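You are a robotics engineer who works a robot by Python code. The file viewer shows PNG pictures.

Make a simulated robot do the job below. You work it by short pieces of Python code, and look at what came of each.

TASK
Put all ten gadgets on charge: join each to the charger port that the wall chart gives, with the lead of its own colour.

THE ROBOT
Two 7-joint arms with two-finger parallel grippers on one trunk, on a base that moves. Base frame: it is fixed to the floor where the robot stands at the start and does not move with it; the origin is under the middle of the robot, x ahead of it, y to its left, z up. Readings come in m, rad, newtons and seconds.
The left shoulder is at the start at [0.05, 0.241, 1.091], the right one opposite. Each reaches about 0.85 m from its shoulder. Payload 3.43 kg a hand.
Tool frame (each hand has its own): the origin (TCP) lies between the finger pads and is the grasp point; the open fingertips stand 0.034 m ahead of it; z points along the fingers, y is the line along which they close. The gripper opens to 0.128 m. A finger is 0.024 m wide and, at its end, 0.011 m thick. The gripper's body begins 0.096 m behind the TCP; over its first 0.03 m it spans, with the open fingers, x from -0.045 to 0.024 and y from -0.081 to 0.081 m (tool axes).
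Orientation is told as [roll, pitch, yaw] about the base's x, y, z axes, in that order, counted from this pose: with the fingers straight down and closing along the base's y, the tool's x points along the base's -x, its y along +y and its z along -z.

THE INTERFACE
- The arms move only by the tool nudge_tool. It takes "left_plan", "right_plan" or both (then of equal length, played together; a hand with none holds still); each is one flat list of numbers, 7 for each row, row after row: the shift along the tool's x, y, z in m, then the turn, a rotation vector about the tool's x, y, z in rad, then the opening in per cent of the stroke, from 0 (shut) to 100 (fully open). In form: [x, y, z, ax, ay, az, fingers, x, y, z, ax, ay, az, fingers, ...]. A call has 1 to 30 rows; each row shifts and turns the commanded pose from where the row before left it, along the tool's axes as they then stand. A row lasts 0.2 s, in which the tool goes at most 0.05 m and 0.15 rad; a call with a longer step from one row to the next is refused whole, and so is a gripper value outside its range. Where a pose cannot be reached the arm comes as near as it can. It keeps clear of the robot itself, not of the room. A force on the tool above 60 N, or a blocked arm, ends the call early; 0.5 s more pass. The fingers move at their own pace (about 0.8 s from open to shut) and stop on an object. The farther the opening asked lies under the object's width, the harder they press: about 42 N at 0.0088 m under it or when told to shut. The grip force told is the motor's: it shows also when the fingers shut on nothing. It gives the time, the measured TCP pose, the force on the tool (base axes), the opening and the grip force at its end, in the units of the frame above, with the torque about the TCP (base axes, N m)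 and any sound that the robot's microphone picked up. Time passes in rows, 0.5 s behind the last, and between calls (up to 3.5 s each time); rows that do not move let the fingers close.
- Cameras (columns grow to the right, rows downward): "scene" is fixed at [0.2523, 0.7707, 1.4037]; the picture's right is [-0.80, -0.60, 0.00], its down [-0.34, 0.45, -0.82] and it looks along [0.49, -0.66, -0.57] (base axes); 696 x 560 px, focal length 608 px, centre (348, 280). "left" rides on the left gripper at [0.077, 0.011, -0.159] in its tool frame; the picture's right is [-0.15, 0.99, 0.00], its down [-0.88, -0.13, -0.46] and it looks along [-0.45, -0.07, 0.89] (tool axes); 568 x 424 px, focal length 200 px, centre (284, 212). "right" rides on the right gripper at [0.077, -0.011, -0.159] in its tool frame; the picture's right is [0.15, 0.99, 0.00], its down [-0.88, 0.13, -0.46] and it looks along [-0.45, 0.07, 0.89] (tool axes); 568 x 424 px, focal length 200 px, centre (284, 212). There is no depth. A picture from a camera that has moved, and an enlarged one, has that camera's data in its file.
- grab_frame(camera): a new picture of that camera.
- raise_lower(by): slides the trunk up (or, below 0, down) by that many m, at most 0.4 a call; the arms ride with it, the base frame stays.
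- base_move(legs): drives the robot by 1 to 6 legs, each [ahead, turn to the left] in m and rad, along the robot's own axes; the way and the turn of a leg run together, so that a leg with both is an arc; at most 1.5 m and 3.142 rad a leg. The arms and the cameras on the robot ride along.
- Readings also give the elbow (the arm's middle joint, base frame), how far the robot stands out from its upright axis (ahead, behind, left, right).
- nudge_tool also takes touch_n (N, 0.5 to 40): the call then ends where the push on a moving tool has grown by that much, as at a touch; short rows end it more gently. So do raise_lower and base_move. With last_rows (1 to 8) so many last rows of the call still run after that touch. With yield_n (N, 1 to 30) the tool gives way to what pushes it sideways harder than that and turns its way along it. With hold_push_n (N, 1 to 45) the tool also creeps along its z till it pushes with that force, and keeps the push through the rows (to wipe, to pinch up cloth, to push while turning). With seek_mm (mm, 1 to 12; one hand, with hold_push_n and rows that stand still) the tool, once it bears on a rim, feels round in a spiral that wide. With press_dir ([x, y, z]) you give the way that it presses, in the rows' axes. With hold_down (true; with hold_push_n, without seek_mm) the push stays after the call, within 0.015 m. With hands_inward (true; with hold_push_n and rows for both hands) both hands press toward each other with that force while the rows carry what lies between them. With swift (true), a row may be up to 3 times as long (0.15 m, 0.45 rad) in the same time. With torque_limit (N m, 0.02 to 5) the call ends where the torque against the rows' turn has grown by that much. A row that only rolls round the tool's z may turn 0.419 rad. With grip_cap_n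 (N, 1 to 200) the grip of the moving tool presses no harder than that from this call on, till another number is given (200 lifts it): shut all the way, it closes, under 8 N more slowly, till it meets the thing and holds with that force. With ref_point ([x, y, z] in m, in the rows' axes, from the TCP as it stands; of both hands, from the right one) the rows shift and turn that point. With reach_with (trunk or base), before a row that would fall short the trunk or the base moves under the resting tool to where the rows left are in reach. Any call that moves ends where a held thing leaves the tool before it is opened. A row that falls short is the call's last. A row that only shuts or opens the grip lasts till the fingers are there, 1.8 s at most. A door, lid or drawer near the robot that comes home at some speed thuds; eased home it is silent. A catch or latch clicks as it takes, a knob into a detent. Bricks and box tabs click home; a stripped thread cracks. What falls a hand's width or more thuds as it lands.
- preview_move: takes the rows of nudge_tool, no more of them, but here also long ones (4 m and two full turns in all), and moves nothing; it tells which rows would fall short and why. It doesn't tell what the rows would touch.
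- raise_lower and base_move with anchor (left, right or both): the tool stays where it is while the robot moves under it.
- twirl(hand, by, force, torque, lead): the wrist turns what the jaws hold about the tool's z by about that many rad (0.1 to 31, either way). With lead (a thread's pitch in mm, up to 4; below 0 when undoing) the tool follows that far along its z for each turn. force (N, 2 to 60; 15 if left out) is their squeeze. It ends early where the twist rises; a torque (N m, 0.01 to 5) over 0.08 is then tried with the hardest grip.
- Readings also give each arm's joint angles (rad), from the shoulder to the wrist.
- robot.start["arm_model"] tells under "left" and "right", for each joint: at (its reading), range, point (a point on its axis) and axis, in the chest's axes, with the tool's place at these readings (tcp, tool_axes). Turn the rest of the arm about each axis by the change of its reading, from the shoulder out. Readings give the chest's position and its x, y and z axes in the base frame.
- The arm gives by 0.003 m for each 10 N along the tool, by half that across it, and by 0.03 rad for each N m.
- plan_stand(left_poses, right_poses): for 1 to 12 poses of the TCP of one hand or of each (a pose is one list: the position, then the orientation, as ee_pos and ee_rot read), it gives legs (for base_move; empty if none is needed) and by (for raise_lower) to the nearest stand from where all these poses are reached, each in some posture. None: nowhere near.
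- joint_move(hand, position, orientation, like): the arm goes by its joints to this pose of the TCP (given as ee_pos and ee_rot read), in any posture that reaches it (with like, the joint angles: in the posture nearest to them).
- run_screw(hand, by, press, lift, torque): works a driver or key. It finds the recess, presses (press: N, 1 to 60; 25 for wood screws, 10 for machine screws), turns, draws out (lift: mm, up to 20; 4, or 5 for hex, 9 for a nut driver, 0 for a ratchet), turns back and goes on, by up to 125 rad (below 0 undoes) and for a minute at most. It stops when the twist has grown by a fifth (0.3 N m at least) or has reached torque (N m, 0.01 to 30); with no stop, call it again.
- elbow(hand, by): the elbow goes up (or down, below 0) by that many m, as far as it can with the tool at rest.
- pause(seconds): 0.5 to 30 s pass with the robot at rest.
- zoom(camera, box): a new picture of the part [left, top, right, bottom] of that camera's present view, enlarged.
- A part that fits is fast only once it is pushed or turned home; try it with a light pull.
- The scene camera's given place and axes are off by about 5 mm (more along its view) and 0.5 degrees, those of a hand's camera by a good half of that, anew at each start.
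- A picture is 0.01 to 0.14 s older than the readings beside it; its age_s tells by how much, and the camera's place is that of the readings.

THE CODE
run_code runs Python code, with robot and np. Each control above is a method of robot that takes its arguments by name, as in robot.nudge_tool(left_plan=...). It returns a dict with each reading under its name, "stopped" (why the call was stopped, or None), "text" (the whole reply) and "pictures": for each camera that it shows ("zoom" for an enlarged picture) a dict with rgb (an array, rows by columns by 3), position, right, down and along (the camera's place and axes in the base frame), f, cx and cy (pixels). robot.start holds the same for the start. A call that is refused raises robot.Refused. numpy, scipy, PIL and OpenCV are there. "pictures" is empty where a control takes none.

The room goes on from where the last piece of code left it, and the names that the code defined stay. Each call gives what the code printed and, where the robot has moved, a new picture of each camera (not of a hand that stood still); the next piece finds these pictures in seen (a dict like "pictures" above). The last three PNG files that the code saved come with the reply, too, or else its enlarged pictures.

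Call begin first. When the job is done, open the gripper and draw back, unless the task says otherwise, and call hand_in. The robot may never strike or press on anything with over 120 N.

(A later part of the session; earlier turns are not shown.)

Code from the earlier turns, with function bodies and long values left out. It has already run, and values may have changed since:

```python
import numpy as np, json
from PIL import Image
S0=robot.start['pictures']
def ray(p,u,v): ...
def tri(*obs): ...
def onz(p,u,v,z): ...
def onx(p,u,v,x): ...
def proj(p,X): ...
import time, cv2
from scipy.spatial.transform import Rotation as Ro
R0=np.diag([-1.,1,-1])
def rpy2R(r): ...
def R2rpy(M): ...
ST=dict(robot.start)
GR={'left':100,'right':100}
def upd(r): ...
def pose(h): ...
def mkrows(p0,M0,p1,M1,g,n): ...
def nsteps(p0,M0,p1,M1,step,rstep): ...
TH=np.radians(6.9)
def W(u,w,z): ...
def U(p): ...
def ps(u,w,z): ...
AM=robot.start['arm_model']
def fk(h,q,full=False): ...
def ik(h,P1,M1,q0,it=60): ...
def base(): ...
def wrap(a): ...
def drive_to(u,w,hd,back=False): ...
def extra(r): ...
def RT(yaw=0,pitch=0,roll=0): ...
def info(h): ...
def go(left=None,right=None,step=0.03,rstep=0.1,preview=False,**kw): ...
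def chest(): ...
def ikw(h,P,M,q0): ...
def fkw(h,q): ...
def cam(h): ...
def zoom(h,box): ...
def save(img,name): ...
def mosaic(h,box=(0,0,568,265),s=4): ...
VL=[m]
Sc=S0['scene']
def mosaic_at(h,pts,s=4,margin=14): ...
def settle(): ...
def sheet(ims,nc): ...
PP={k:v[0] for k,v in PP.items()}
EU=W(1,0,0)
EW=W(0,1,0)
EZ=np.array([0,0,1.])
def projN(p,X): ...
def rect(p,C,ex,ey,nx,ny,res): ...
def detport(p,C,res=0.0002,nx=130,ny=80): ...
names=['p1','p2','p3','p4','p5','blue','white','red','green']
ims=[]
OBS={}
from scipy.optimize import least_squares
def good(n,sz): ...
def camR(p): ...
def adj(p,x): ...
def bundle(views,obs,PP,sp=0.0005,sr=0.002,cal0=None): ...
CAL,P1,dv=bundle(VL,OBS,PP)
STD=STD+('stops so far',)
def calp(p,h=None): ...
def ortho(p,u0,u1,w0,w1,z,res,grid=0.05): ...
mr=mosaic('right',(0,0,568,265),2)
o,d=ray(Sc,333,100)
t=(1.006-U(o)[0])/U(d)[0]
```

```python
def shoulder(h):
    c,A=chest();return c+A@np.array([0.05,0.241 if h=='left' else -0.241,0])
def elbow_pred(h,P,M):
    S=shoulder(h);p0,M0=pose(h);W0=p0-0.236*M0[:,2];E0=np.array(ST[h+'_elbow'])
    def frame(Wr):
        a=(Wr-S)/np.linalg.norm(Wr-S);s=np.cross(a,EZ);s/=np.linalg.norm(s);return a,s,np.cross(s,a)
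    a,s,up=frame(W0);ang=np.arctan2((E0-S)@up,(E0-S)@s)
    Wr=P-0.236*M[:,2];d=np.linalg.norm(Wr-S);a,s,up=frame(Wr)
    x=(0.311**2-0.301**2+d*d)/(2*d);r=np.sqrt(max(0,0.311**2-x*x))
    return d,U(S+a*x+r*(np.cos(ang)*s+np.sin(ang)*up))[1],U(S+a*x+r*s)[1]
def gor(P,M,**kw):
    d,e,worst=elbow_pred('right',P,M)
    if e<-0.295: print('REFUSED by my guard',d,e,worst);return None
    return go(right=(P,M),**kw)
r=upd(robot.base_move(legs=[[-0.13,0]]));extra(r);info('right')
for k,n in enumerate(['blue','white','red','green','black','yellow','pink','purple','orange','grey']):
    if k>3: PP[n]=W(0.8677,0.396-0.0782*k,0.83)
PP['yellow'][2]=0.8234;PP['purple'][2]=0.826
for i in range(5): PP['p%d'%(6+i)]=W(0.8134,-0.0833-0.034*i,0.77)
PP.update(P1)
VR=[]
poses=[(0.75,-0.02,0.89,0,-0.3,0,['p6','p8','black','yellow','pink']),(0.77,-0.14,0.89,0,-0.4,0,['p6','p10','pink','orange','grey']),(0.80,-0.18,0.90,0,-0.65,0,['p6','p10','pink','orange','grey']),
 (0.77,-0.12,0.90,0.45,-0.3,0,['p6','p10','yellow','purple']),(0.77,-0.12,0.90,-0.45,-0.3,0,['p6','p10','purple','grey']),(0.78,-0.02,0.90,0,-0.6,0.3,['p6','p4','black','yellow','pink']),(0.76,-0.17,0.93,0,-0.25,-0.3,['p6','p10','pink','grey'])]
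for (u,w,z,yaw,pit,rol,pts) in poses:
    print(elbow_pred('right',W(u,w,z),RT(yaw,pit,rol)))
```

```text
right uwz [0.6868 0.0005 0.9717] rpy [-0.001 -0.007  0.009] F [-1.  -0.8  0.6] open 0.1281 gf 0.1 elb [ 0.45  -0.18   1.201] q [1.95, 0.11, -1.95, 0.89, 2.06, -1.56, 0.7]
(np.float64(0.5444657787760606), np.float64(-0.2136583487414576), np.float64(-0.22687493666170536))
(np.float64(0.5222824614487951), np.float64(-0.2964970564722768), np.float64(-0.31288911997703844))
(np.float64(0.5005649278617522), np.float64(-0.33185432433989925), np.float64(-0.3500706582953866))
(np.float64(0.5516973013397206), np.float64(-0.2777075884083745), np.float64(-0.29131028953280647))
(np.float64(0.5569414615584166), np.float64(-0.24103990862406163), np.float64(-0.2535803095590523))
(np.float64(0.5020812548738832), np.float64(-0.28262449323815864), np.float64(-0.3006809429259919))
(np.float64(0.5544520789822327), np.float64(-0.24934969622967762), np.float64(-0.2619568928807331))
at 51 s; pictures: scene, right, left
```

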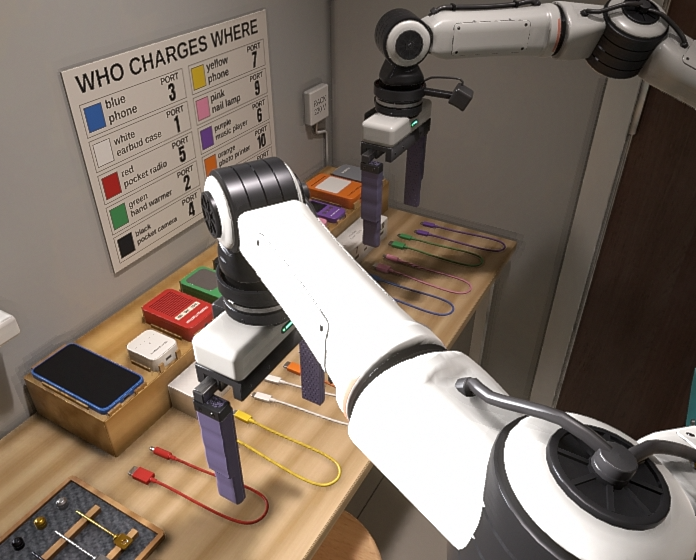

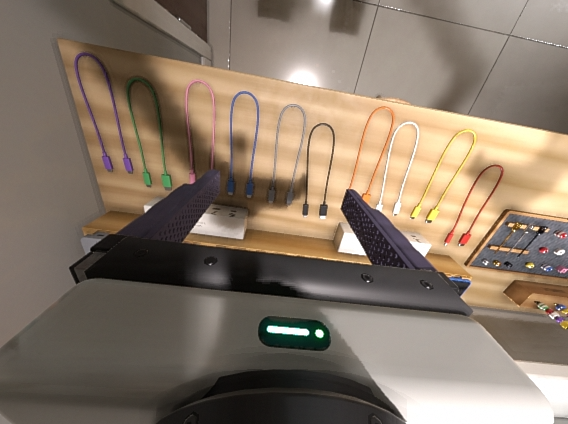

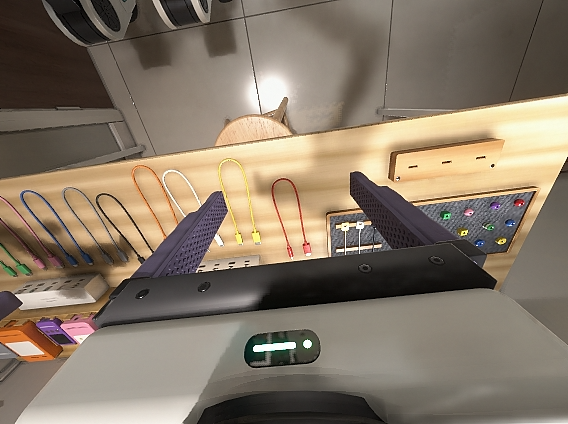

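```python
poses=[(0.75,-0.02,0.89,0,-0.3,0,['p6','p8','black','yellow','pink']),(0.78,-0.02,0.90,0,-0.6,0.3,['p6','black','yellow','pink']),(0.77,-0.12,0.90,0.45,-0.3,0,['p6','p10','yellow','purple']),
 (0.79,-0.14,0.90,0,-0.4,0,['p6','p10','pink','orange','grey']),(0.80,-0.18,0.90,-0.2,-0.62,-0.15,['p6','p10','pink','orange','grey']),
 (0.77,-0.12,0.90,-0.45,-0.3,0,['p6','p10','purple','grey']),(0.77,-0.19,0.93,0,-0.3,-0.3,['p6','p10','pink','grey'])]
for (u,w,z,yaw,pit,rol,pts) in poses:
    if gor(W(u,w,z),RT(yaw,pit,rol)) is None: continue
    settle();info('right')
    VR.append(mosaic_at('right',[PP[n] for n in pts]))
names2=['p5','p6','p7','p8','p9','p10','black','yellow','pink','purple','orange','grey']
def detall(views,names,off):
    ims=[];O={}
    for vi,v in enumerate(views):
        for n in names:
            o,uv,sz=detport(v,PP[n]);O[vi+off,n]=(uv,sz)
            if sz: cv2.putText(o,'%.1f %.1f %.2f'%sz,(2,76),0,0.38,(255,255,0) if good(n,sz) else (255,0,0),1)
            ims.append(o)
    save(sheet(ims,len(names)),'m.png');return O
O2=detall(VR,names2,len(VL))
```

```text
right uwz [ 0.7515 -0.0187  0.8871] rpy [-0.    -0.296 -0.   ] F [-0.2  0.3  0.4] open 0.1281 gf 0.1 elb [ 0.456 -0.212  1.168] q [1.86, 0.2, -2.06, 1.07, 1.81, -1.14, 0.83]
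right uwz [ 0.7796 -0.0195  0.9012] rpy [ 0.3 -0.6 -0. ] F [-0.3  0.4 -0.1] open 0.1281 gf 0.0 elb [ 0.438 -0.285  1.163] q [1.84, 0.46, -2.04, 1.36, 1.59, -0.68, 0.88]
right uwz [ 0.7699 -0.1203  0.901 ] rpy [-0.004 -0.302  0.453] F [-0.2  0.  -0.2] open 0.1281 gf 0.0 elb [ 0.439 -0.283  1.154] q [1.83, 0.45, -1.98, 1.04, 1.9, -1.14, 0.08]
right uwz [ 0.7905 -0.1396  0.8991] rpy [ 0.001 -0.397  0.003] F [ 0.5  0.1 -0.4] open 0.1281 gf 0.2 elb [ 0.436 -0.282  1.168] q [1.88, 0.43, -2.1, 1.09, 1.78, -1.04, 0.63]
right uwz [ 0.8021 -0.1805  0.9009] rpy [-0.151 -0.622 -0.202] F [0.4 0.7 0.1] open 0.1281 gf 0.1 elb [ 0.437 -0.279  1.173] q [1.89, 0.44, -2.16, 1.24, 1.35, -1.05, 1.18]
right uwz [ 0.7665 -0.1196  0.8997] rpy [-0.002 -0.296 -0.449] F [-0.4 -0.1 -0.5] open 0.1281 gf 0.0 elb [ 0.451 -0.247  1.158] q [1.82, 0.32, -1.98, 1.0, 1.68, -1.3, 1.12]
right uwz [ 0.7693 -0.1921  0.9293] rpy [-0.302 -0.306 -0.   ] F [ 0.  -0.5 -0.5] open 0.1281 gf 0.1 elb [ 0.44  -0.263  1.179] q [1.89, 0.38, -2.05, 1.04, 1.58, -1.36, 0.68]
at 64 s; pictures: scene, right, m.png
```

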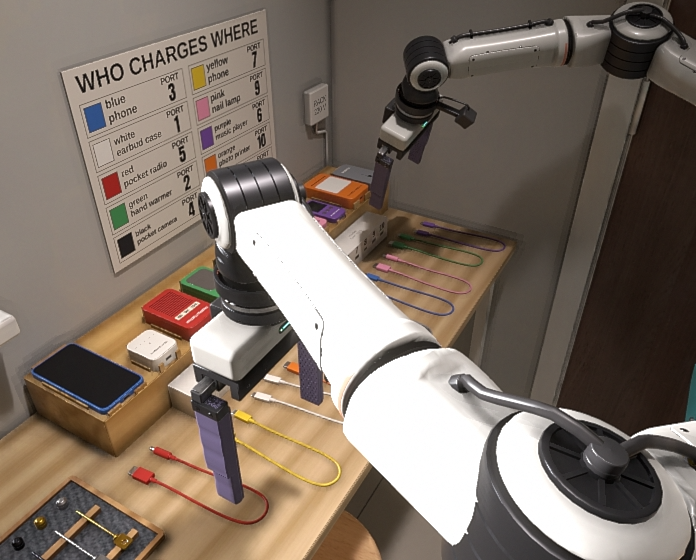

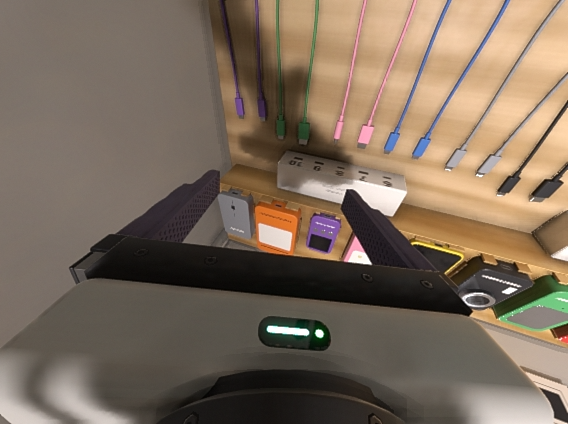

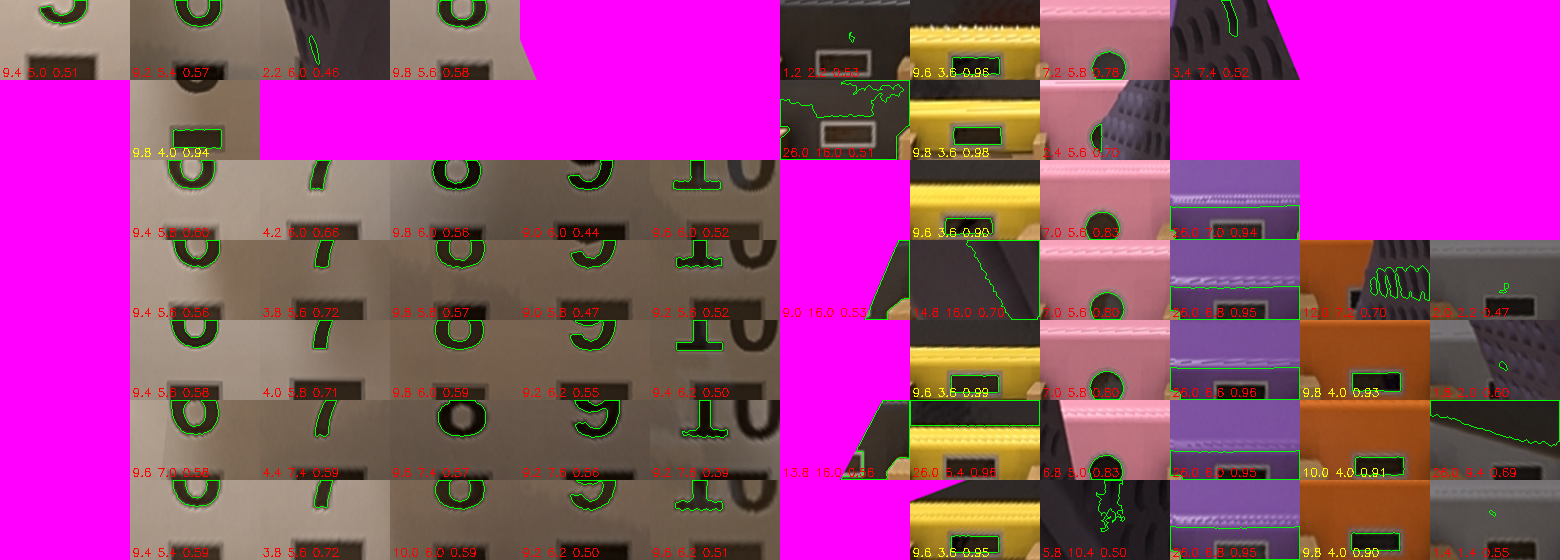

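```python
PTYPE={n:'C' for n in PP}
for n in('p2','p4','p5','p7','p9','p10'):PTYPE[n]='A'
PTYPE['red']=PTYPE['pink']='B'
PSZ={'A':(0.0134,0.0058),'C':(0.0097,0.0036),'B':(0.0066,0.0066)}
def kernel(t,res):
    a,b=PSZ[t];nx=int(a/2/res)+7;ny=int(b/2/res)+7
    yy,xx=np.mgrid[-ny:ny+1,-nx:nx+1]*res
    sd=np.hypot(xx,yy)-a/2 if t=='B' else np.maximum(np.abs(xx)-a/2,np.abs(yy)-b/2)
    s=0.00028;k=sd/s*np.exp(-sd**2/2/s**2)
    k[k>0]/=k[k>0].sum();k[k<0]/=-k[k<0].sum();return k.astype(np.float32)
def detport2(p,C,t,res=0.0002,nx=140,ny=110,rad=0.005):
    im=rect(p,C,-EW,-EZ,nx,ny,res);g=np.log(im.astype(np.float32).mean(2)+20)
    sc=cv2.filter2D(g,-1,kernel(t,res))
    yy,xx=np.mgrid[:ny,:nx];m=np.hypot(xx-nx/2,yy-ny/2)*res<rad
    bad=cv2.dilate(((im[...,0]>250)&(im[...,1]<5)&(im[...,2]>250)).astype(np.uint8),np.ones((36,76),np.uint8))>0
    s2=np.where(m&~bad,sc,-1);j,i=np.unravel_index(s2.argmax(),sc.shape)
    if s2[j,i]<0.05: return im,None,0,None
    pk=lambda a,b,c:float(np.clip(0.5*(a-c)/(a-2*b+c-1e-9),-.5,.5))
    x=i+pk(*sc[j,i-1:i+2]);y=j+pk(*sc[j-1:j+2,i])
    X=C-EW*(x-(nx-1)/2)*res-EZ*(y-(ny-1)/2)*res
    o=im.copy();cv2.drawMarker(o,(int(round(x)),int(round(y))),(0,255,0),cv2.MARKER_CROSS,14)
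    return o,proj(p,X),float(sc[j,i]),X
def detall2(views,names,off,dz=0,thr=0.3,rad=0.005):
    ims=[];O={}
    for vi,v in enumerate(views):
        for n in names:
            o,uv,sc,X=detport2(calp(v),PP[n]+EZ*dz,PTYPE[n],rad=rad)
            if sc>thr: O[vi+off,n]=(uv,sc)
            cv2.putText(o,'%.2f'%sc,(2,106),0,0.45,(255,255,0) if sc>thr else (255,0,0),1)
            ims.append(o)
    return O,sheet(ims,len(names))
O2,im=detall2(VR,names2,len(VL),dz=-0.006);save(im,'m.png')
O1,im=detall2(VL,names,0);save(im,'m2.png')
```

```text
at 64 s; pictures: m.png, m2.png
```

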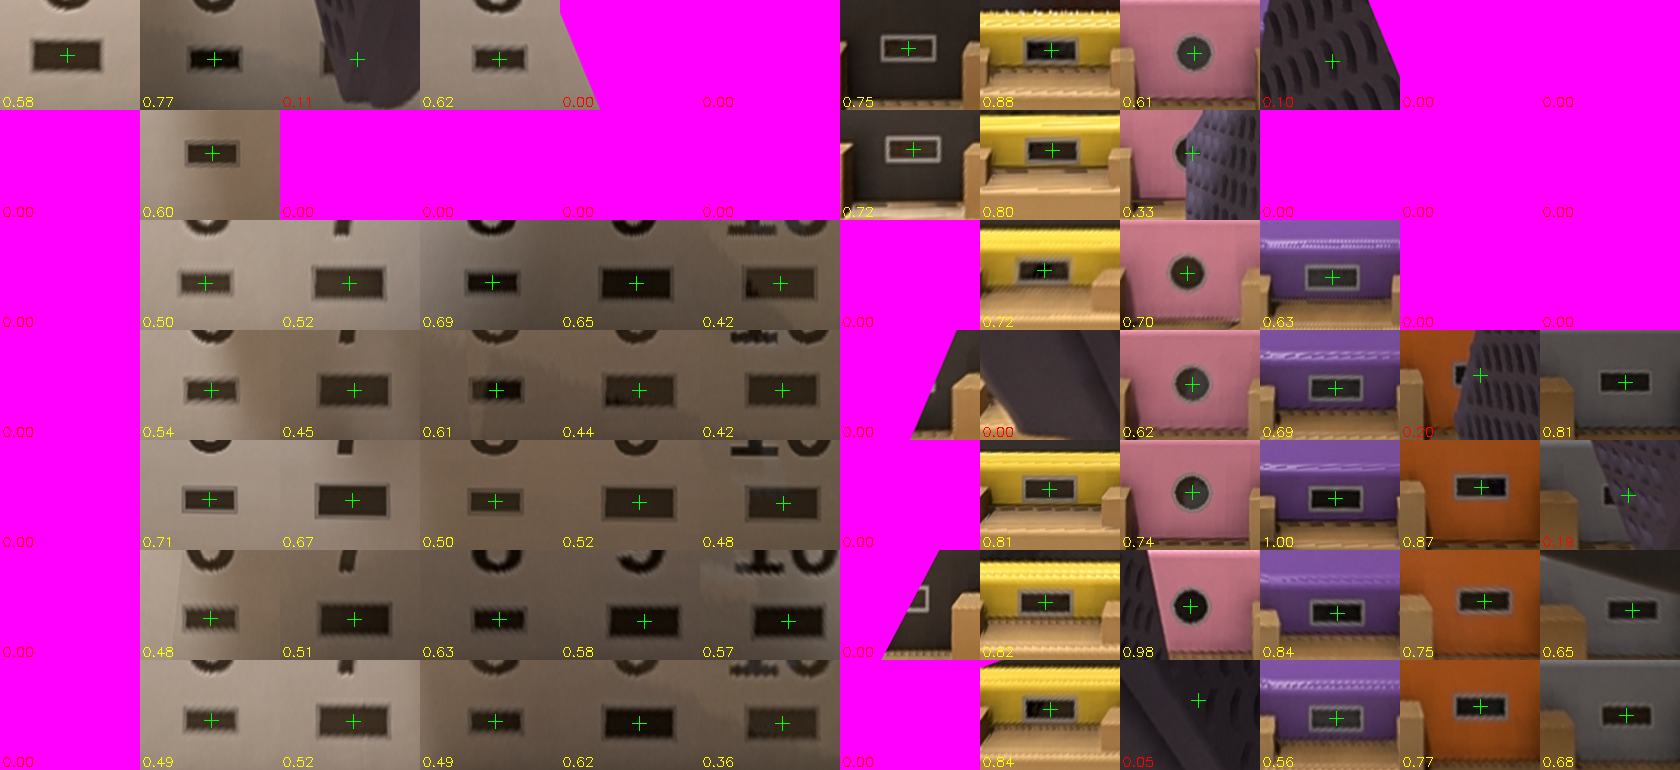

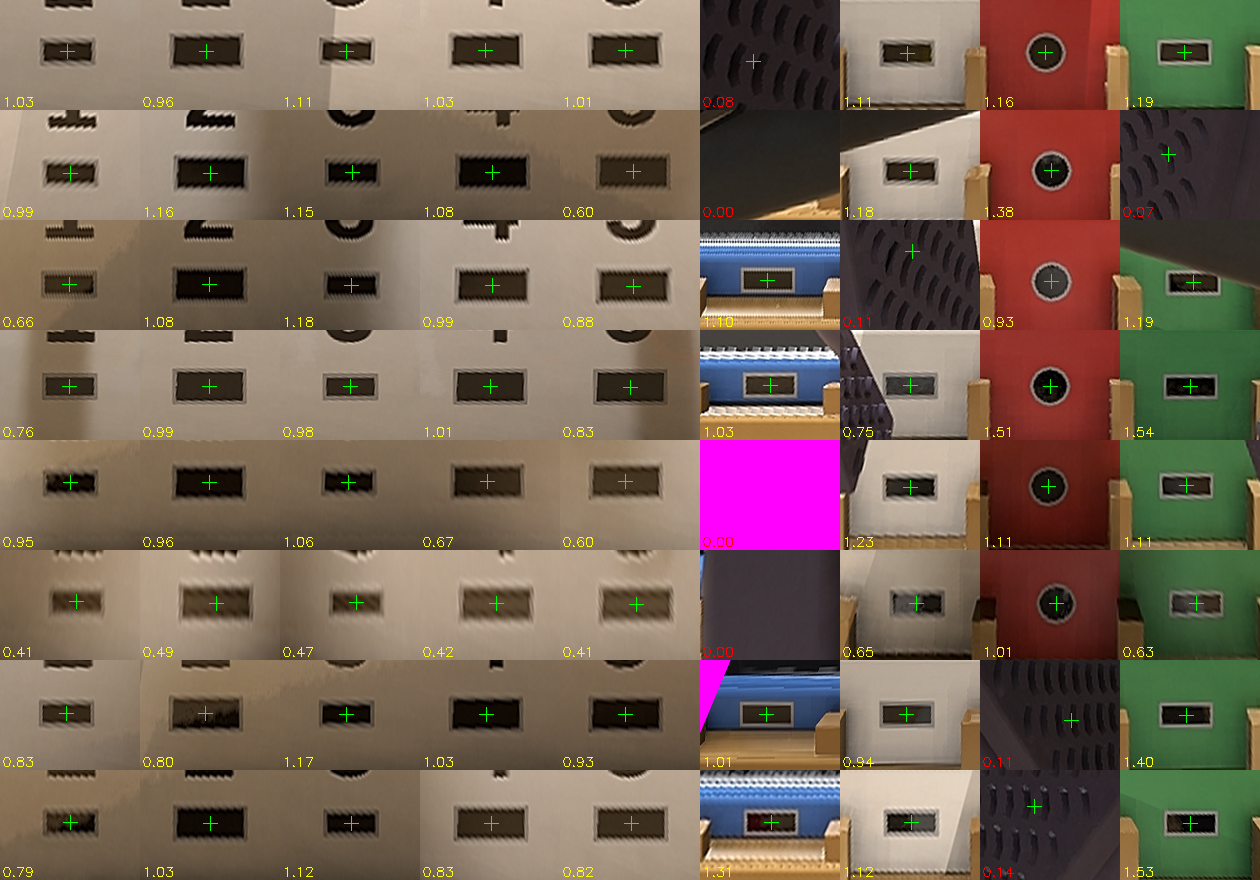

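```python
O2.pop((len(VL)+1,'pink'),None)
def bundle2(views,obs,PP,sp=0.0005,sr=0.002,extra_res=None):
    ks=list(obs);ns=sorted({k[1] for k in ks});nv=len(views);hs=['left','right']
    x0=np.r_[CAL['left'],CAL['right'],np.zeros(6*nv),np.concatenate([PP[n] for n in ns])]
    ci=[ns.index('p%d'%i) for i in range(1,11)];gi=[i for i in range(len(ns)) if i not in ci]
    def f(x):
        vs=[adj(adj(v,x[6*hs.index(v['hand']):][:6]),x[12+6*i:18+6*i]) for i,v in enumerate(views)]
        P=x[12+6*nv:].reshape(-1,3)
        r=[(proj(vs[i],P[ns.index(n)])-obs[i,n][0])/0.3 for i,n in ks]
        pr=(x[12:12+6*nv].reshape(-1,6)/np.r_[[sp]*3,[sr]*3]).ravel()
        Q=np.array([U(p) for p in P]);C=Q[ci];a=np.polyfit(C[:,1],C[:,0],1)
        g=Q[gi,0]-np.polyval(a,Q[gi,1])
        con=np.r_[(C[:,2]-C[:,2].mean())/1e-4,(C[:,0]-np.polyval(a,C[:,1]))/1e-4,(g-g.mean())/6e-4]
        ex=extra_res(x[:12]) if extra_res else []
        return np.r_[np.concatenate(r),pr,con,x[:12]/np.tile(np.r_[[0.003]*3,[0.005]*3],2),ex]
    s=least_squares(f,x0,x_scale=1e-3,loss='soft_l1',f_scale=2)
    x=s.x;cov=np.linalg.inv(s.jac.T@s.jac);sd=np.sqrt(np.diag(cov))
    print('rms px',np.sqrt(np.mean(f(x)[:2*len(ks)]**2))*0.3)
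    print('cal',x[:12]*1e3,'\nsd',sd[:12]*1e3);print('per view rms',np.sqrt((x[12:12+6*nv].reshape(-1,6)**2).mean(0))*1e3)
    P=x[12+6*nv:].reshape(-1,3)
    for i,n in enumerate(ns): print(n,U(P[i]),np.round(sd[12+6*nv+3*i:][:3]*1e3,1))
    return {'left':x[:6],'right':x[6:12]},{n:P[i] for i,n in enumerate(ns)},x[12:12+6*nv].reshape(-1,6)
OA={**O1,**O2}
CAL,PP,dv=bundle2(VL+VR,OA,PP)
def mount(h):
    p=S0[h];P=np.array(robot.start[h+'_ee_pos']);M=rpy2R(robot.start[h+'_ee_rot'])
    return M.T@(p['position']-P),M.T@camR(p)
print(mount('left'),mount('right'))
for h in('left','right'):
    settle();p=cam(h);P,M=pose(h);print(h,M.T@(p['position']-P),'\n',M.T@camR(p))
```

```text
rms px 0.0491246013469329
cal [-2.8171  0.7648  1.2425 -4.799   2.6661  2.7161  0.786   1.7945 -1.226  -3.9756  0.0994  2.2764] 
sd [0.737  0.8177 0.9057 2.3447 1.8994 1.5927 0.8001 0.8596 0.8514 2.4199 1.9942 1.6219]
per view rms [0.3005 0.2463 0.3975 1.0776 0.9716 0.7403]
black [0.8672 0.0834 0.8303] [0.9 0.7 1. ]
blue [0.8684 0.3958 0.8234] [0.8 1.1 0.8]
green [0.8674 0.1613 0.8315] [0.7 0.8 0.8]
grey [ 0.8656 -0.3074  0.8294] [1.2 1.3 1. ]
orange [ 0.8658 -0.2292  0.831 ] [1.  1.  0.9]
p1 [0.8139 0.3078 0.7694] [0.7 0.9 0.9]
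p10 [ 0.8118 -0.219   0.7694] [0.9 1.  0.9]
p2 [0.8138 0.2737 0.7694] [0.7 0.8 0.9]
p3 [0.8136 0.2396 0.7694] [0.7 0.8 0.9]
p4 [0.8135 0.2055 0.7694] [0.6 0.7 0.9]
p5 [0.8134 0.1715 0.7694] [0.6 0.8 0.9]
p6 [ 0.8123 -0.0827  0.7694] [0.7 0.7 0.9]
p7 [ 0.8122 -0.1168  0.7694] [0.7 0.8 0.9]
p8 [ 0.8121 -0.1508  0.7694] [0.8 0.8 0.9]
p9 [ 0.8119 -0.1849  0.7694] [0.8 0.9 0.9]
pink [ 0.8664 -0.0729  0.8295] [0.8 0.7 0.9]
purple [ 0.8662 -0.151   0.8245] [0.8 0.9 0.9]
red [0.8678 0.2394 0.8325] [0.7 0.8 0.8]
white [0.8681 0.3176 0.8304] [0.8 0.9 0.8]
yellow [0.8668 0.0052 0.8234] [0.8 0.7 0.9]
(array([ 0.0778,  0.0108, -0.1573]), array([[-0.147 , -0.8805, -0.4507],
       [ 0.9891, -0.1307, -0.0672],
       [ 0.0002, -0.4556,  0.8902]])) (array([ 0.0754, -0.0101, -0.1589]), array([[ 0.1472, -0.881 , -0.4497],
       [ 0.9891,  0.1311,  0.0669],
       [ 0.    , -0.4546,  0.8907]]))
left [ 0.0785  0.0109 -0.1579] 
 [[-0.1483 -0.8794 -0.4524]
 [ 0.9889 -0.1321 -0.0673]
 [-0.0006 -0.4573  0.8893]]
right [ 0.0755 -0.0114 -0.1581] 
 [[ 0.1468 -0.8806 -0.4505]
 [ 0.9892  0.1303  0.0678]
 [-0.001  -0.4555  0.8902]]
at 65 s; pictures: scene
```

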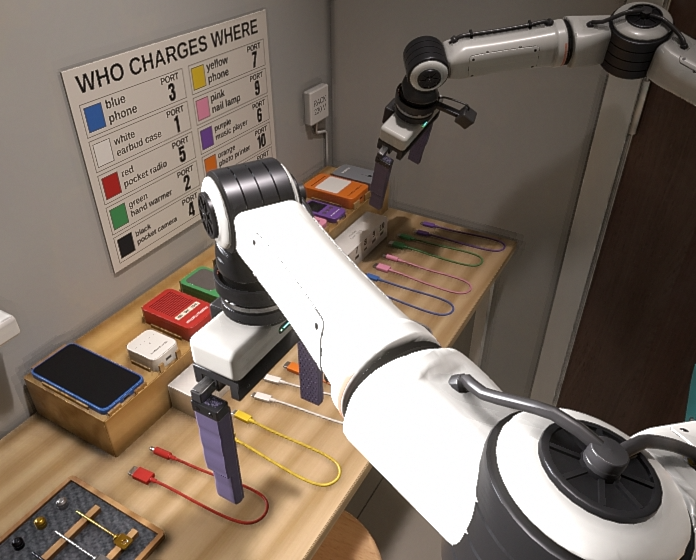

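```python
TH=TH-0.004;EU=W(1,0,0);EW=W(0,1,0)
import os
print(sorted(os.listdir('.'))[:12])
im=Image.open('003_zoom.png');print(im.info)
for n in PP: print(n,U(PP[n]))
```

```text
['.link', '.mark', '.new', '.shown', 'm.png', 'm2.png', 'now.json', 'pics', 'printed.txt']
Traceback (most recent call last):
  File "code26", line 5, in <module>
    im=Image.open('003_zoom.png');print(im.info)
FileNotFoundError: [Errno 2] No such file or directory: '003_zoom.png'
at 65 s; pictures: none, as the robot has not moved
```

```python
for n in PP: print(n,U(PP[n]))
gor(W(0.70,-0.02,1.0),RT())
go(left=(W(0.50,0.36,0.93),RT()))
CAL['scene']=np.zeros(6)
VS=[];OS=[];ims=[]
for grp in (['blue','white'],['p1','p2','p3','red'],['p4','p5','green'],['black','yellow'],['p6','p7','p8','p9','p10','pink','purple','orange','grey']):
    uv=np.array([proj(Sc,PP[n]) for n in grp]);c=(uv.min(0)+uv.max(0))/2
    z=zoom('scene',[c[0]-70,c[1]-56,c[0]+70,c[1]+56]);z['hand']='scene';VS.append((z,grp))
save(sheet([v[0]['rgb'] for v in VS],3),'m.png')
for z,grp in VS: print([(n,np.round(proj(z,PP[n])).tolist()) for n in grp])
```

```text
black [0.8669 0.0869 0.8303]
blue [0.8668 0.3993 0.8234]
green [0.8668 0.1648 0.8315]
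grey [ 0.8668 -0.3039  0.8294]
orange [ 0.8667 -0.2257  0.831 ]
p1 [0.8127 0.311  0.7694]
p10 [ 0.8127 -0.2157  0.7694]
p2 [0.8127 0.2769 0.7694]
p3 [0.8127 0.2429 0.7694]
p4 [0.8127 0.2088 0.7694]
p5 [0.8127 0.1747 0.7694]
p6 [ 0.8126 -0.0794  0.7694]
p7 [ 0.8126 -0.1135  0.7694]
p8 [ 0.8127 -0.1475  0.7694]
p9 [ 0.8126 -0.1817  0.7694]
pink [ 0.8667 -0.0694  0.8295]
purple [ 0.8668 -0.1476  0.8245]
red [0.8668 0.2429 0.8325]
white [0.8668 0.3211 0.8304]
yellow [0.8668 0.0087 0.8234]
[('blue', [241.0, 380.0]), ('white', [451.0, 182.0])]
[('p1', [281.0, 466.0]), ('p2', [359.0, 391.0]), ('p3', [432.0, 320.0]), ('red', [265.0, 99.0])]
[('p4', [348.0, 427.0]), ('p5', [414.0, 363.0]), ('green', [278.0, 138.0])]
[('black', [281.0, 326.0]), ('yellow', [414.0, 233.0])]
[('p6', [335.0, 486.0]), ('p7', [379.0, 443.0]), ('p8', [422.0, 402.0]), ('p9', [463.0, 362.0]), ('p10', [502.0, 324.0]), ('pink', [195.0, 323.0]), ('purple', [302.0, 245.0]), ('orange', [400.0, 149.0]), ('grey', [489.0, 78.0])]
at 69 s; pictures: scene, right, left
```

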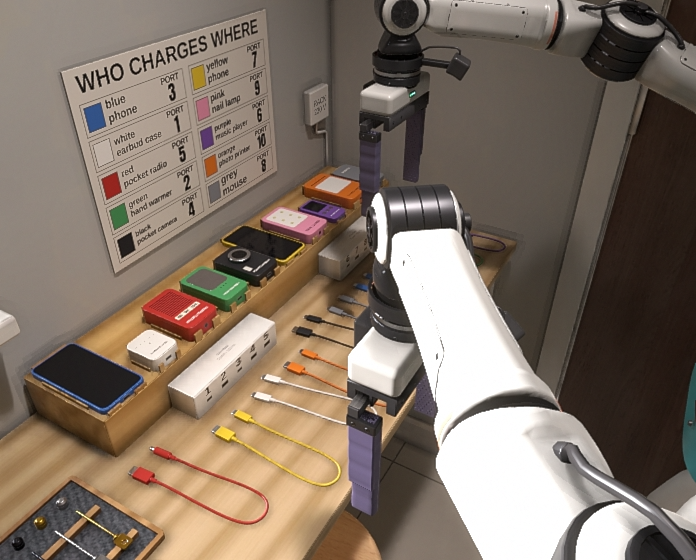

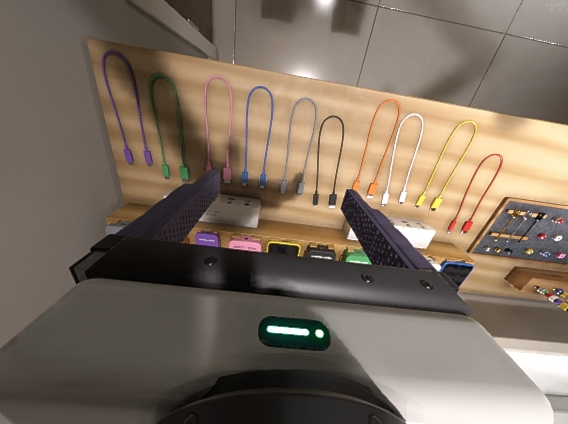

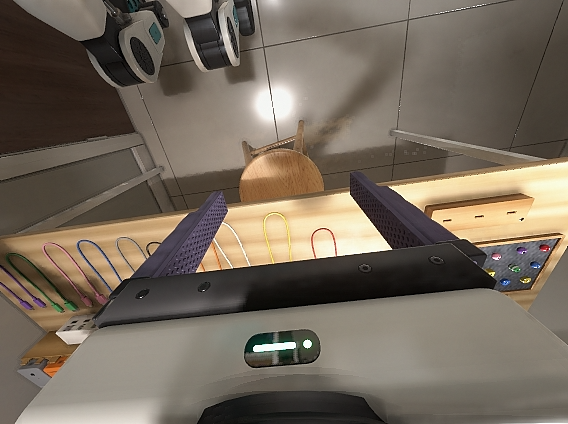

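```python
CNT=[0]
def show(img):
    CNT[0]+=1;Image.fromarray(np.asarray(img).astype(np.uint8)).save('v%04d.png'%CNT[0])
m3={'p1':(471,352),'p2':(510,315),'p3':(546,280),'p4':(581,246),'p5':(614,213),'blue':(265,349),'white':(370,252),'red':(462,169),'green':(546,102),'black':(620,42)}
m4={'p6':(467,360),'p7':(495,333),'p8':(521,307),'p9':(546,283),'p10':(571,260),'yellow':(307,329),'pink':(379,257),'purple':(448,209),'orange':(508,149),'grey':(564,103)}
ob={n:np.array([20+a/2.486,257.4+b/2.486]) for n,(a,b) in m3.items()};ob.update({n:np.array([198.1+a/3.111,150+b/3.111]) for n,(a,b) in m4.items()})
s=least_squares(lambda x:np.r_[np.concatenate([proj(adj(Sc,x),PP[n])-ob[n] for n in ob])/0.3,x/0.008],np.zeros(6),x_scale=1e-3);CAL['scene']=s.x;print(s.x,np.abs(s.fun[:-6]).max()*0.3)
oo=[];ims=[]
for z,grp in VS:
    for n in grp:
        o,uv,sc,X=detport2(calp(z),PP[n],PTYPE[n],rad=0.003);ims.append(o)
        if sc>0.2 and n not in('p7','p8','p9','p10','grey','orange','p6'): oo.append((z,n,uv))
s=least_squares(lambda x:np.r_[np.concatenate([proj(adj(z,x),PP[n])-uv for z,n,uv in oo])/0.5,np.concatenate([proj(adj(Sc,x),PP[n])-ob[n] for n in m4])/0.4,x/0.008],s.x,x_scale=1e-3,loss='soft_l1');CAL['scene']=s.x;print(s.x,np.round(s.fun[:2*len(oo)]*0.5,1))
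show(sheet(ims,7))
Sc['hand']='scene';ScC=calp(Sc)
zc=zoom('scene',[290,60,390,200]);zc['hand']='scene';show(zc['rgb'])
mrc=calp(mr);show(np.clip(mr['rgb'][280:700,:300].astype(float)*1.8,0,255))
```

```text
[-0.0015 -0.      0.0011 -0.0143  0.     -0.0025] 0.7528240973007314
[-0.0019  0.0016  0.0004 -0.0131  0.0005 -0.0028] [-0.2  0.3  0.2 -0.1 -0.   0.1 -0.  -0.   0.  -0.1  0.2 -0.2  0.  -0.1 -0.  -0.1  0.2 -0.3 -0.4  0.5 -0.2  0.2  0.1  0.1  0.2  0.1]
at 69 s; pictures: v0001.png, v0002.png, v0003.png
```

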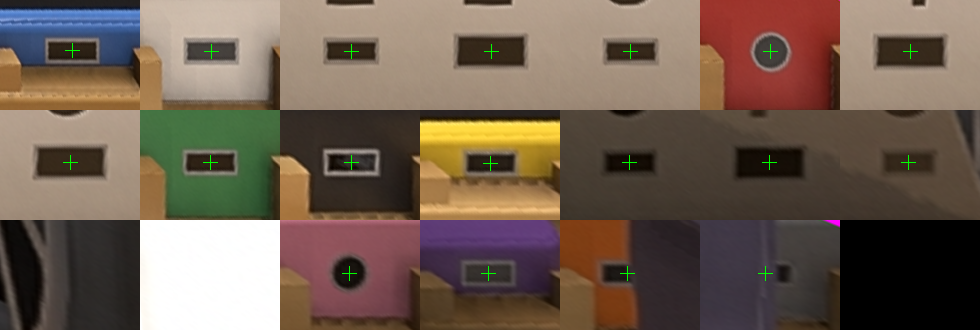

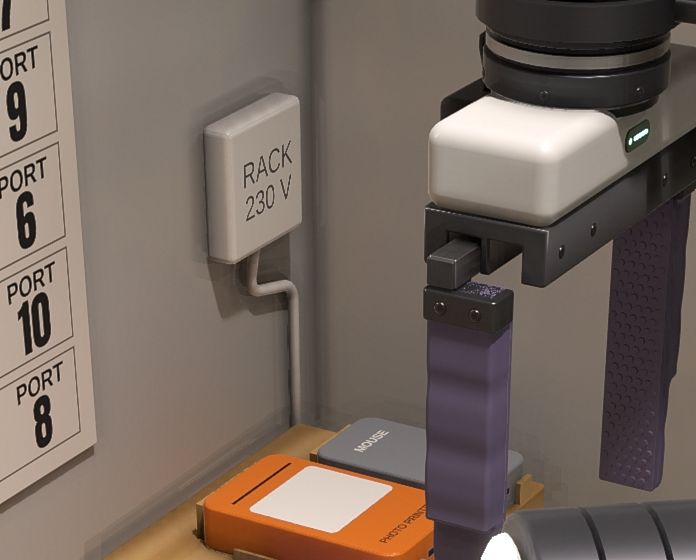

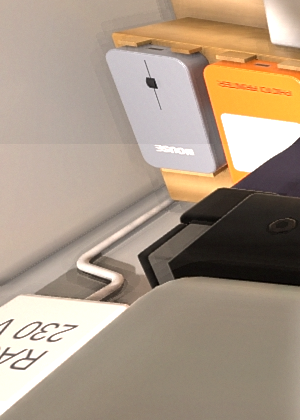

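```python
def plan_int(a,b):
    o1,d1=ray(*a);o2,d2=ray(*b);t=np.linalg.solve(np.array([d1[:2],-d2[:2]]).T,(o2-o1)[:2]);return U(o1+t[0]*d1),U(o2+t[1]*d2)
zcc=calp(zc)
print(plan_int((zcc,311,50),(mrc,0,566)),plan_int((zcc,313,400),(mrc,120,497)))
print('box',U(tri((zcc,302,220),(mrc,12,574))[0]))
print('rack corner',U(tri((zcc,543,488),(mrc,113,313))[0]))
R5=calp(cam('right'),'right')
print('table end',U(onz(R5,85,38,0.75)),U(onz(R5,120,200,0.75)))
zz=calp(zoom('right',[60,10,230,137]),'right');show(np.clip(zz['rgb']*1.5,0,255))
# rail ends of right hand
P,M=pose('right')
for nm,px in (('rail near corner bottom',(538,289)),('slider end',(456,290)),('finger base',(498,335))):
    o,d=ray(zcc,*px);o=M.T@(o-P);d=M.T@d
    for x in(0.024,0.006,0.012):print(nm,o+d*(x-o[0])/d[0])
```

```text
(array([ 1.0278, -0.3762,  1.0176]), array([ 1.0278, -0.3762,  0.923 ])) (array([ 1.02  , -0.3606,  0.826 ]), array([ 1.02  , -0.3606,  0.85  ]))
box [ 1.0209 -0.3535  0.9334]
rack corner [ 0.8645 -0.345   0.816 ]
table end [ 0.5725 -0.3564  0.75  ] [ 0.8579 -0.364   0.75  ]
rail near corner bottom [ 0.024   0.0745 -0.1   ]
rail near corner bottom [ 0.006   0.0375 -0.084 ]
rail near corner bottom [ 0.012   0.0499 -0.0893]
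slider end [ 0.024   0.1317 -0.1189]
slider end [ 0.006   0.0977 -0.1039]
slider end [ 0.012   0.109  -0.1089]
finger base [ 0.024   0.1023 -0.094 ]
finger base [ 0.006   0.0668 -0.0776]
finger base [ 0.012   0.0786 -0.0831]
at 69 s; pictures: v0004.png
```

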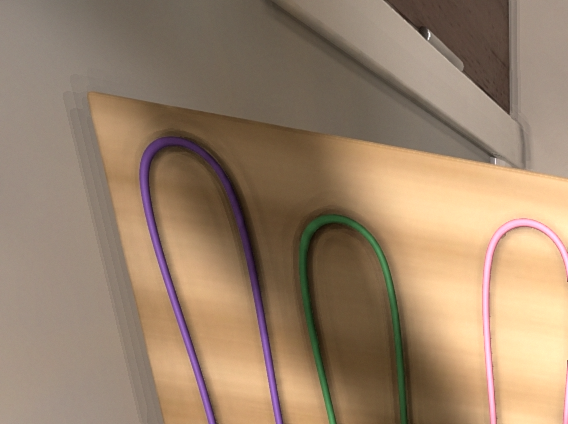

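```python
def test_stand(ub,wb,hd,zc,targets):
    c=W(ub,wb,zc);A=Ro.from_euler('z',TH+hd).as_matrix();rg=np.array(AM['right']['range'])
    for nm,(u,w,z,yaw,pit) in targets.items():
        best=None
        for q0 in ([1.8,0.6,-2.0,1.3,1.8,-1.3,0.7],[1.5,1.0,-1.6,1.3,1.6,-1.5,0.7],[2.1,0.9,-1.8,1.5,1.9,-1.5,0.7],[1.2,1.2,-1.2,1.3,1.6,-1.5,0.7]):
            q,ok=ik('right',A.T@(W(u,w,z)-c),A.T@RT(yaw,pit),q0)
            if ok:
                mg=np.minimum(q-rg[:,0],rg[:,1]-q).min()
                if best is None or mg>best[0]: best=(mg,q)
        if best: print(nm,round(best[0],2),np.round(best[1],2),np.round(U(A@fk('right',best[1],True)[2][3]+c),2))
        else: print(nm,'FAIL')
TG={'mouse':(0.852,-0.304,0.86,0,0),'bluephone':(0.852,0.40,0.855,0,0),'redpick':(0.81,0.442,0.785,0,0),'purplepick':(0.755,-0.285,0.785,0,0),'p6':(0.77,-0.08,0.80,0,0),'front0':(0.62,0.05,0.785,0,0),'front2':(0.62,0.25,0.785,1.57,0),'front-':(0.62,-0.15,0.785,-1.57,0),'X':(0.65,0.53,0.785,1.0,0),
 'highL':(0.75,0.34,1.17,0,-0.6),'highM':(0.72,0.05,1.17,0,-0.6),'highR':(0.75,-0.25,1.17,0,-0.6),'highMv':(0.72,0.05,1.17,0,0),'highLv':(0.72,0.34,1.17,0,0),'highRv':(0.75,-0.25,1.17,0,0)}
test_stand(0.235,0.2,np.radians(35),1.092,TG);print()
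test_stand(0.235,0.2,np.radians(35),1.16,TG)
```

```text
mouse 0.53 [ 1.08  1.79 -1.26  1.03  1.75 -1.48 -0.14] [ 0.56 -0.24  1.12]
bluephone 0.59 [ 1.72  0.3  -1.95  0.85  1.9  -1.42  1.11] [0.7  0.14 1.13]
redpick 0.58 [ 1.6   0.18 -1.97  0.83  1.87 -1.31  1.21] [0.69 0.18 1.09]
purplepick 0.51 [ 0.98  2.06 -1.58  1.52  1.91 -1.06 -0.02] [ 0.49 -0.26  1.16]
p6 0.57 [ 0.99  1.86 -1.31  1.94  1.61 -1.23  0.71] [ 0.54 -0.25  1.14]
front0 FAIL
front2 0.3 [ 1.15  0.87 -1.37  2.21  1.28 -1.63  0.35] [ 0.71 -0.04  1.01]
front- 0.2 [ 0.89  2.35 -1.63  2.31  1.56 -0.85  2.13] [ 0.42 -0.25  1.22]
X 0.37 [ 1.46 -0.03 -1.64  0.99  1.51 -1.46  0.63] [0.65 0.23 1.06]
highL 0.29 [ 2.48  0.43 -1.89  1.57  1.77 -1.72  1.58] [0.63 0.04 1.32]
highM FAIL
highR 0.18 [ 1.4   2.21 -0.57  1.66  1.69 -1.82  0.16] [ 0.42 -0.28  1.14]
highMv FAIL
highLv 0.09 [ 2.34  0.4  -1.82  1.13  2.19 -1.92  1.37] [0.65 0.07 1.29]
highRv FAIL

mouse 0.74 [ 0.98  1.74 -1.42  1.    1.89 -1.27 -0.17] [ 0.57 -0.24  1.18]
bluephone 0.59 [ 1.6   0.28 -1.97  0.81  1.87 -1.31  1.1 ] [0.7  0.15 1.16]
redpick 0.55 [ 1.35  0.15 -1.65  0.7   1.52 -1.34  1.17] [0.68 0.18 1.09]
purplepick 0.64 [ 0.9   1.93 -1.72  1.44  1.99 -0.85 -0.06] [ 0.53 -0.25  1.21]
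p6 0.64 [ 0.86  1.77 -1.39  1.88  1.54 -1.03  0.74] [ 0.57 -0.24  1.19]
front0 0.08 [ 1.83  1.62 -2.47  2.43  1.05 -1.18  1.53] [ 0.59 -0.22  1.14]
front2 0.38 [ 1.03  0.85 -1.46  2.13  1.11 -1.51  0.32] [ 0.7  -0.04  1.05]
front- 0.29 [ 0.76  2.15 -1.75  2.22  1.36 -0.62  2.32] [ 0.48 -0.25  1.27]
X 0.33 [ 1.25 -0.07 -1.48  0.88  1.25 -1.45  0.57] [0.63 0.23 1.06]
highL 0.38 [ 2.4   0.48 -1.94  1.75  1.7  -1.62  1.72] [0.65 0.04 1.36]
highM FAIL
highR 0.18 [ 1.46  2.39 -0.87  1.84  1.76 -1.55  0.14] [ 0.37 -0.27  1.2 ]
highMv FAIL
highLv 0.24 [ 2.26  0.49 -1.84  1.36  2.15 -1.77  1.45] [0.67 0.05 1.34]
highRv 0.02 [ 0.85  2.15 -0.57  1.34  1.88 -1.99  0.07] [ 0.48 -0.25  1.28]
at 69 s; pictures: none, as the robot has not moved
```

```python
c,A=chest()
go(left=(c+A@np.array([0.27,0.40,-0.27]),A@Ro.from_euler('z',0.5).as_matrix()@R0));info('left')
gor(W(0.66,-0.02,0.95),RT())
r=upd(robot.raise_lower(by=0.09));extra(r)
def bpose():
    b=base();return np.r_[U(np.r_[b[:2],0])[:2],np.degrees(wrap(b[2]-TH))]
r=drive_to(0.22,0.2,np.radians(30));extra(r)
print(bpose(),ST['chest position'],ST['trunk travel left (down, up)']);info('left');info('right')
```

```text
left uwz [0.3715 0.4771 0.8197] rpy [ 0.    -0.001  0.506] F [-0.3 -0.6  0.4] open 0.1281 gf 0.0 elb [0.109 0.624 1.071] q [1.8, 1.78, -1.92, 2.35, -1.69, 1.52, -2.06]
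[[0, 0.7977768642824219], [0.1670689061048654, 0], [0, -0.2847503702965142]] None [0.196  0.2228 0.644 ] [0.2206 0.1985 0.    ] 0.5275722816123913
[ 0.2206  0.1985 30.2277] [0.1978, 0.223, 1.1806] [-0.352, 0.049]
left uwz [0.2555 0.6779 0.9094] rpy [-0.002  0.001  1.021] F [-0.  -0.9  0.2] open 0.1281 gf 0.1 elb [-0.044  0.678  1.163] q [1.83, 1.78, -1.94, 2.35, -1.69, 1.52, -2.06]
right uwz [0.7515 0.3893 1.0411] rpy [-0.003  0.     0.51 ] F [-0.3  0.1  0.3] open 0.1281 gf 0.0 elb [0.668 0.099 1.28 ] q [1.92, 0.28, -1.86, 1.16, 1.95, -1.54, 0.85]
at 79 s; pictures: scene, right, left
```

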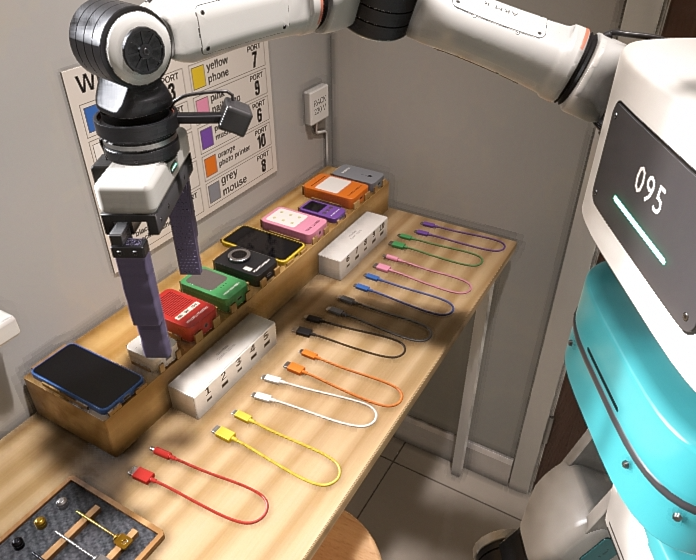

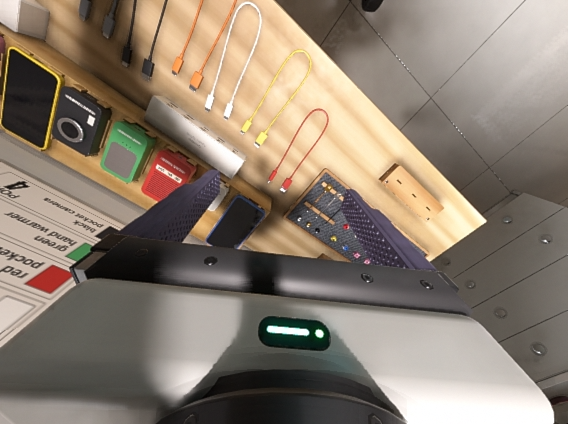

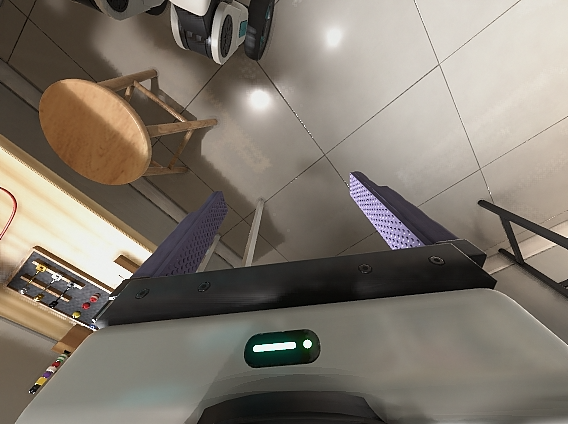

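```python
H='right'
def rel(d=(0,0,0),rv=(0,0,0),n=1,g=None,**kw):
    """shift d given in table axes (u,w,z); rv in table axes"""
    if g is not None: GR[H]=g
    P,M=pose(H);D=W(*d);M1=Ro.from_rotvec(W(*rv)).as_matrix()@M
    n=max(n,nsteps(P,M,P+D,M1,0.045,0.14))
    r=upd(robot.nudge_tool(right_plan=mkrows(P,M,P+D,M1,GR[H],n),**kw));extra(r);return r
def pct(wd): return float(np.clip(wd/0.128*100,0,100))
GR[H]=pct(0.02)
gor(W(0.68,0.49,0.83),RT());info(H)
gor(W(0.68,0.49,0.795),RT(),step=0.015);info(H)
r=rel((0,0,-0.02),n=20,touch_n=2.5);info(H)
print(r['text'])
z=zoom(H,[284-47,140,284+48,211]);z['hand']=H;zt=z;show(z['rgb'])
uv=proj(ScC,W(0.68,0.49,0.76));zs=zoom('scene',[uv[0]-58,uv[1]-60,uv[0]+58,uv[1]+33]);zs['hand']='scene';show(zs['rgb'])
```

```text
right uwz [0.6783 0.4899 0.8295] rpy [ 0.    -0.006  0.003] F [ 0.4  0.5 -0.1] open 0.0204 gf 0.0 elb [0.628 0.213 1.162] q [1.54, -0.1, -2.01, 0.87, 1.83, -1.22, 1.46]
right uwz [0.6805 0.4902 0.7942] rpy [ 0.004  0.01  -0.002] F [ 0.2 -0.4  0.7] open 0.0204 gf 0.1 elb [0.618 0.217 1.135] q [1.45, -0.13, -2.01, 0.77, 1.81, -1.19, 1.41]
  >> stopped in row 14 (right hand): the force on the tool changed by as much as was asked; the commanded pose now lies on the row's line, as far along as the tool got
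right uwz [0.6818 0.4893 0.7848] rpy [ 0.003  0.008 -0.003] F [-0.6 -0.2 -0.8] open 0.0204 gf 0.0 elb [0.614 0.218 1.13 ] q [1.42, -0.14, -2.01, 0.74, 1.8, -1.18, 1.4]
clock: 85.0
left_ee_pos: [0.1748, 0.7037, 0.9088]
left_ee_rot: [-0.002, 0.001, 1.137]
left_force: [-0.1, -0.9, 0.4]
left_wrist_torque: [-0.01, -0.01, 0.0]
left_gripper_width: 0.1281
left_grip_force: 0.1
left_joint angles: [1.831, 1.777, -1.951, 2.347, -1.696, 1.517, -2.063]
left_elbow: [-0.1255, 0.6667, 1.1618]
right_ee_pos: [0.6203, 0.5652, 0.7848]
right_ee_rot: [0.003, 0.008, 0.113]
right_force: [-0.6, -0.3, -0.8]
right_wrist_torque: [-0.02, 0.02, 0.0]
right_gripper_width: 0.0204
right_grip_force: 0.0
right_joint angles: [1.424, -0.143, -2.011, 0.742, 1.798, -1.182, 1.398]
right_elbow: [0.5848, 0.2883, 1.1301]
right joints allow a turn about the tool's z of: [1.571, -4.363]
trunk travel left (down, up): [-0.354, 0.047]
robot x, y, heading: [0.196, 0.2227, 0.644]
stands out: [0.597, 0.28, 0.613, 0.298]
chest position: [0.1979, 0.2216, 1.1836]
chest axes: [[0.8011, 0.5985, 0.0], [-0.5985, 0.8011, 0.0], [0.0, 0.0, 1.0]]
stops so far: 1
stopped in row 14 (right hand): the force on the tool changed by as much as was asked; the commanded pose now lies on the row's line, as far along as the tool got
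Traceback (most recent call last):
  File "code32", line 16, in <module>
    uv=proj(ScC,W(0.68,0.49,0.76));zs=zoom('scene',[uv[0]-58,uv[1]-60,uv[0]+58,uv[1]+33]);zs['hand']='scene';show(zs['rgb'])
                                      ~~~~^^^^^^^^^^^^^^^^^^^^^^^^^^^^^^^^^^^^^^^^^^^^^^^
  File "code14", line 4, in zoom
    def zoom(h,box): return robot.zoom(camera=h,box=[int(round(b)) for b in box])['pictures']['zoom']
                            ~~~~~~~~~~^^^^^^^^^^^^^^^^^^^^^^^^^^^^^^^^^^^^^^^^^^^
Refused: 582 is not a number from 0 to 560
at 85 s; pictures: scene, right, v0005.png
```

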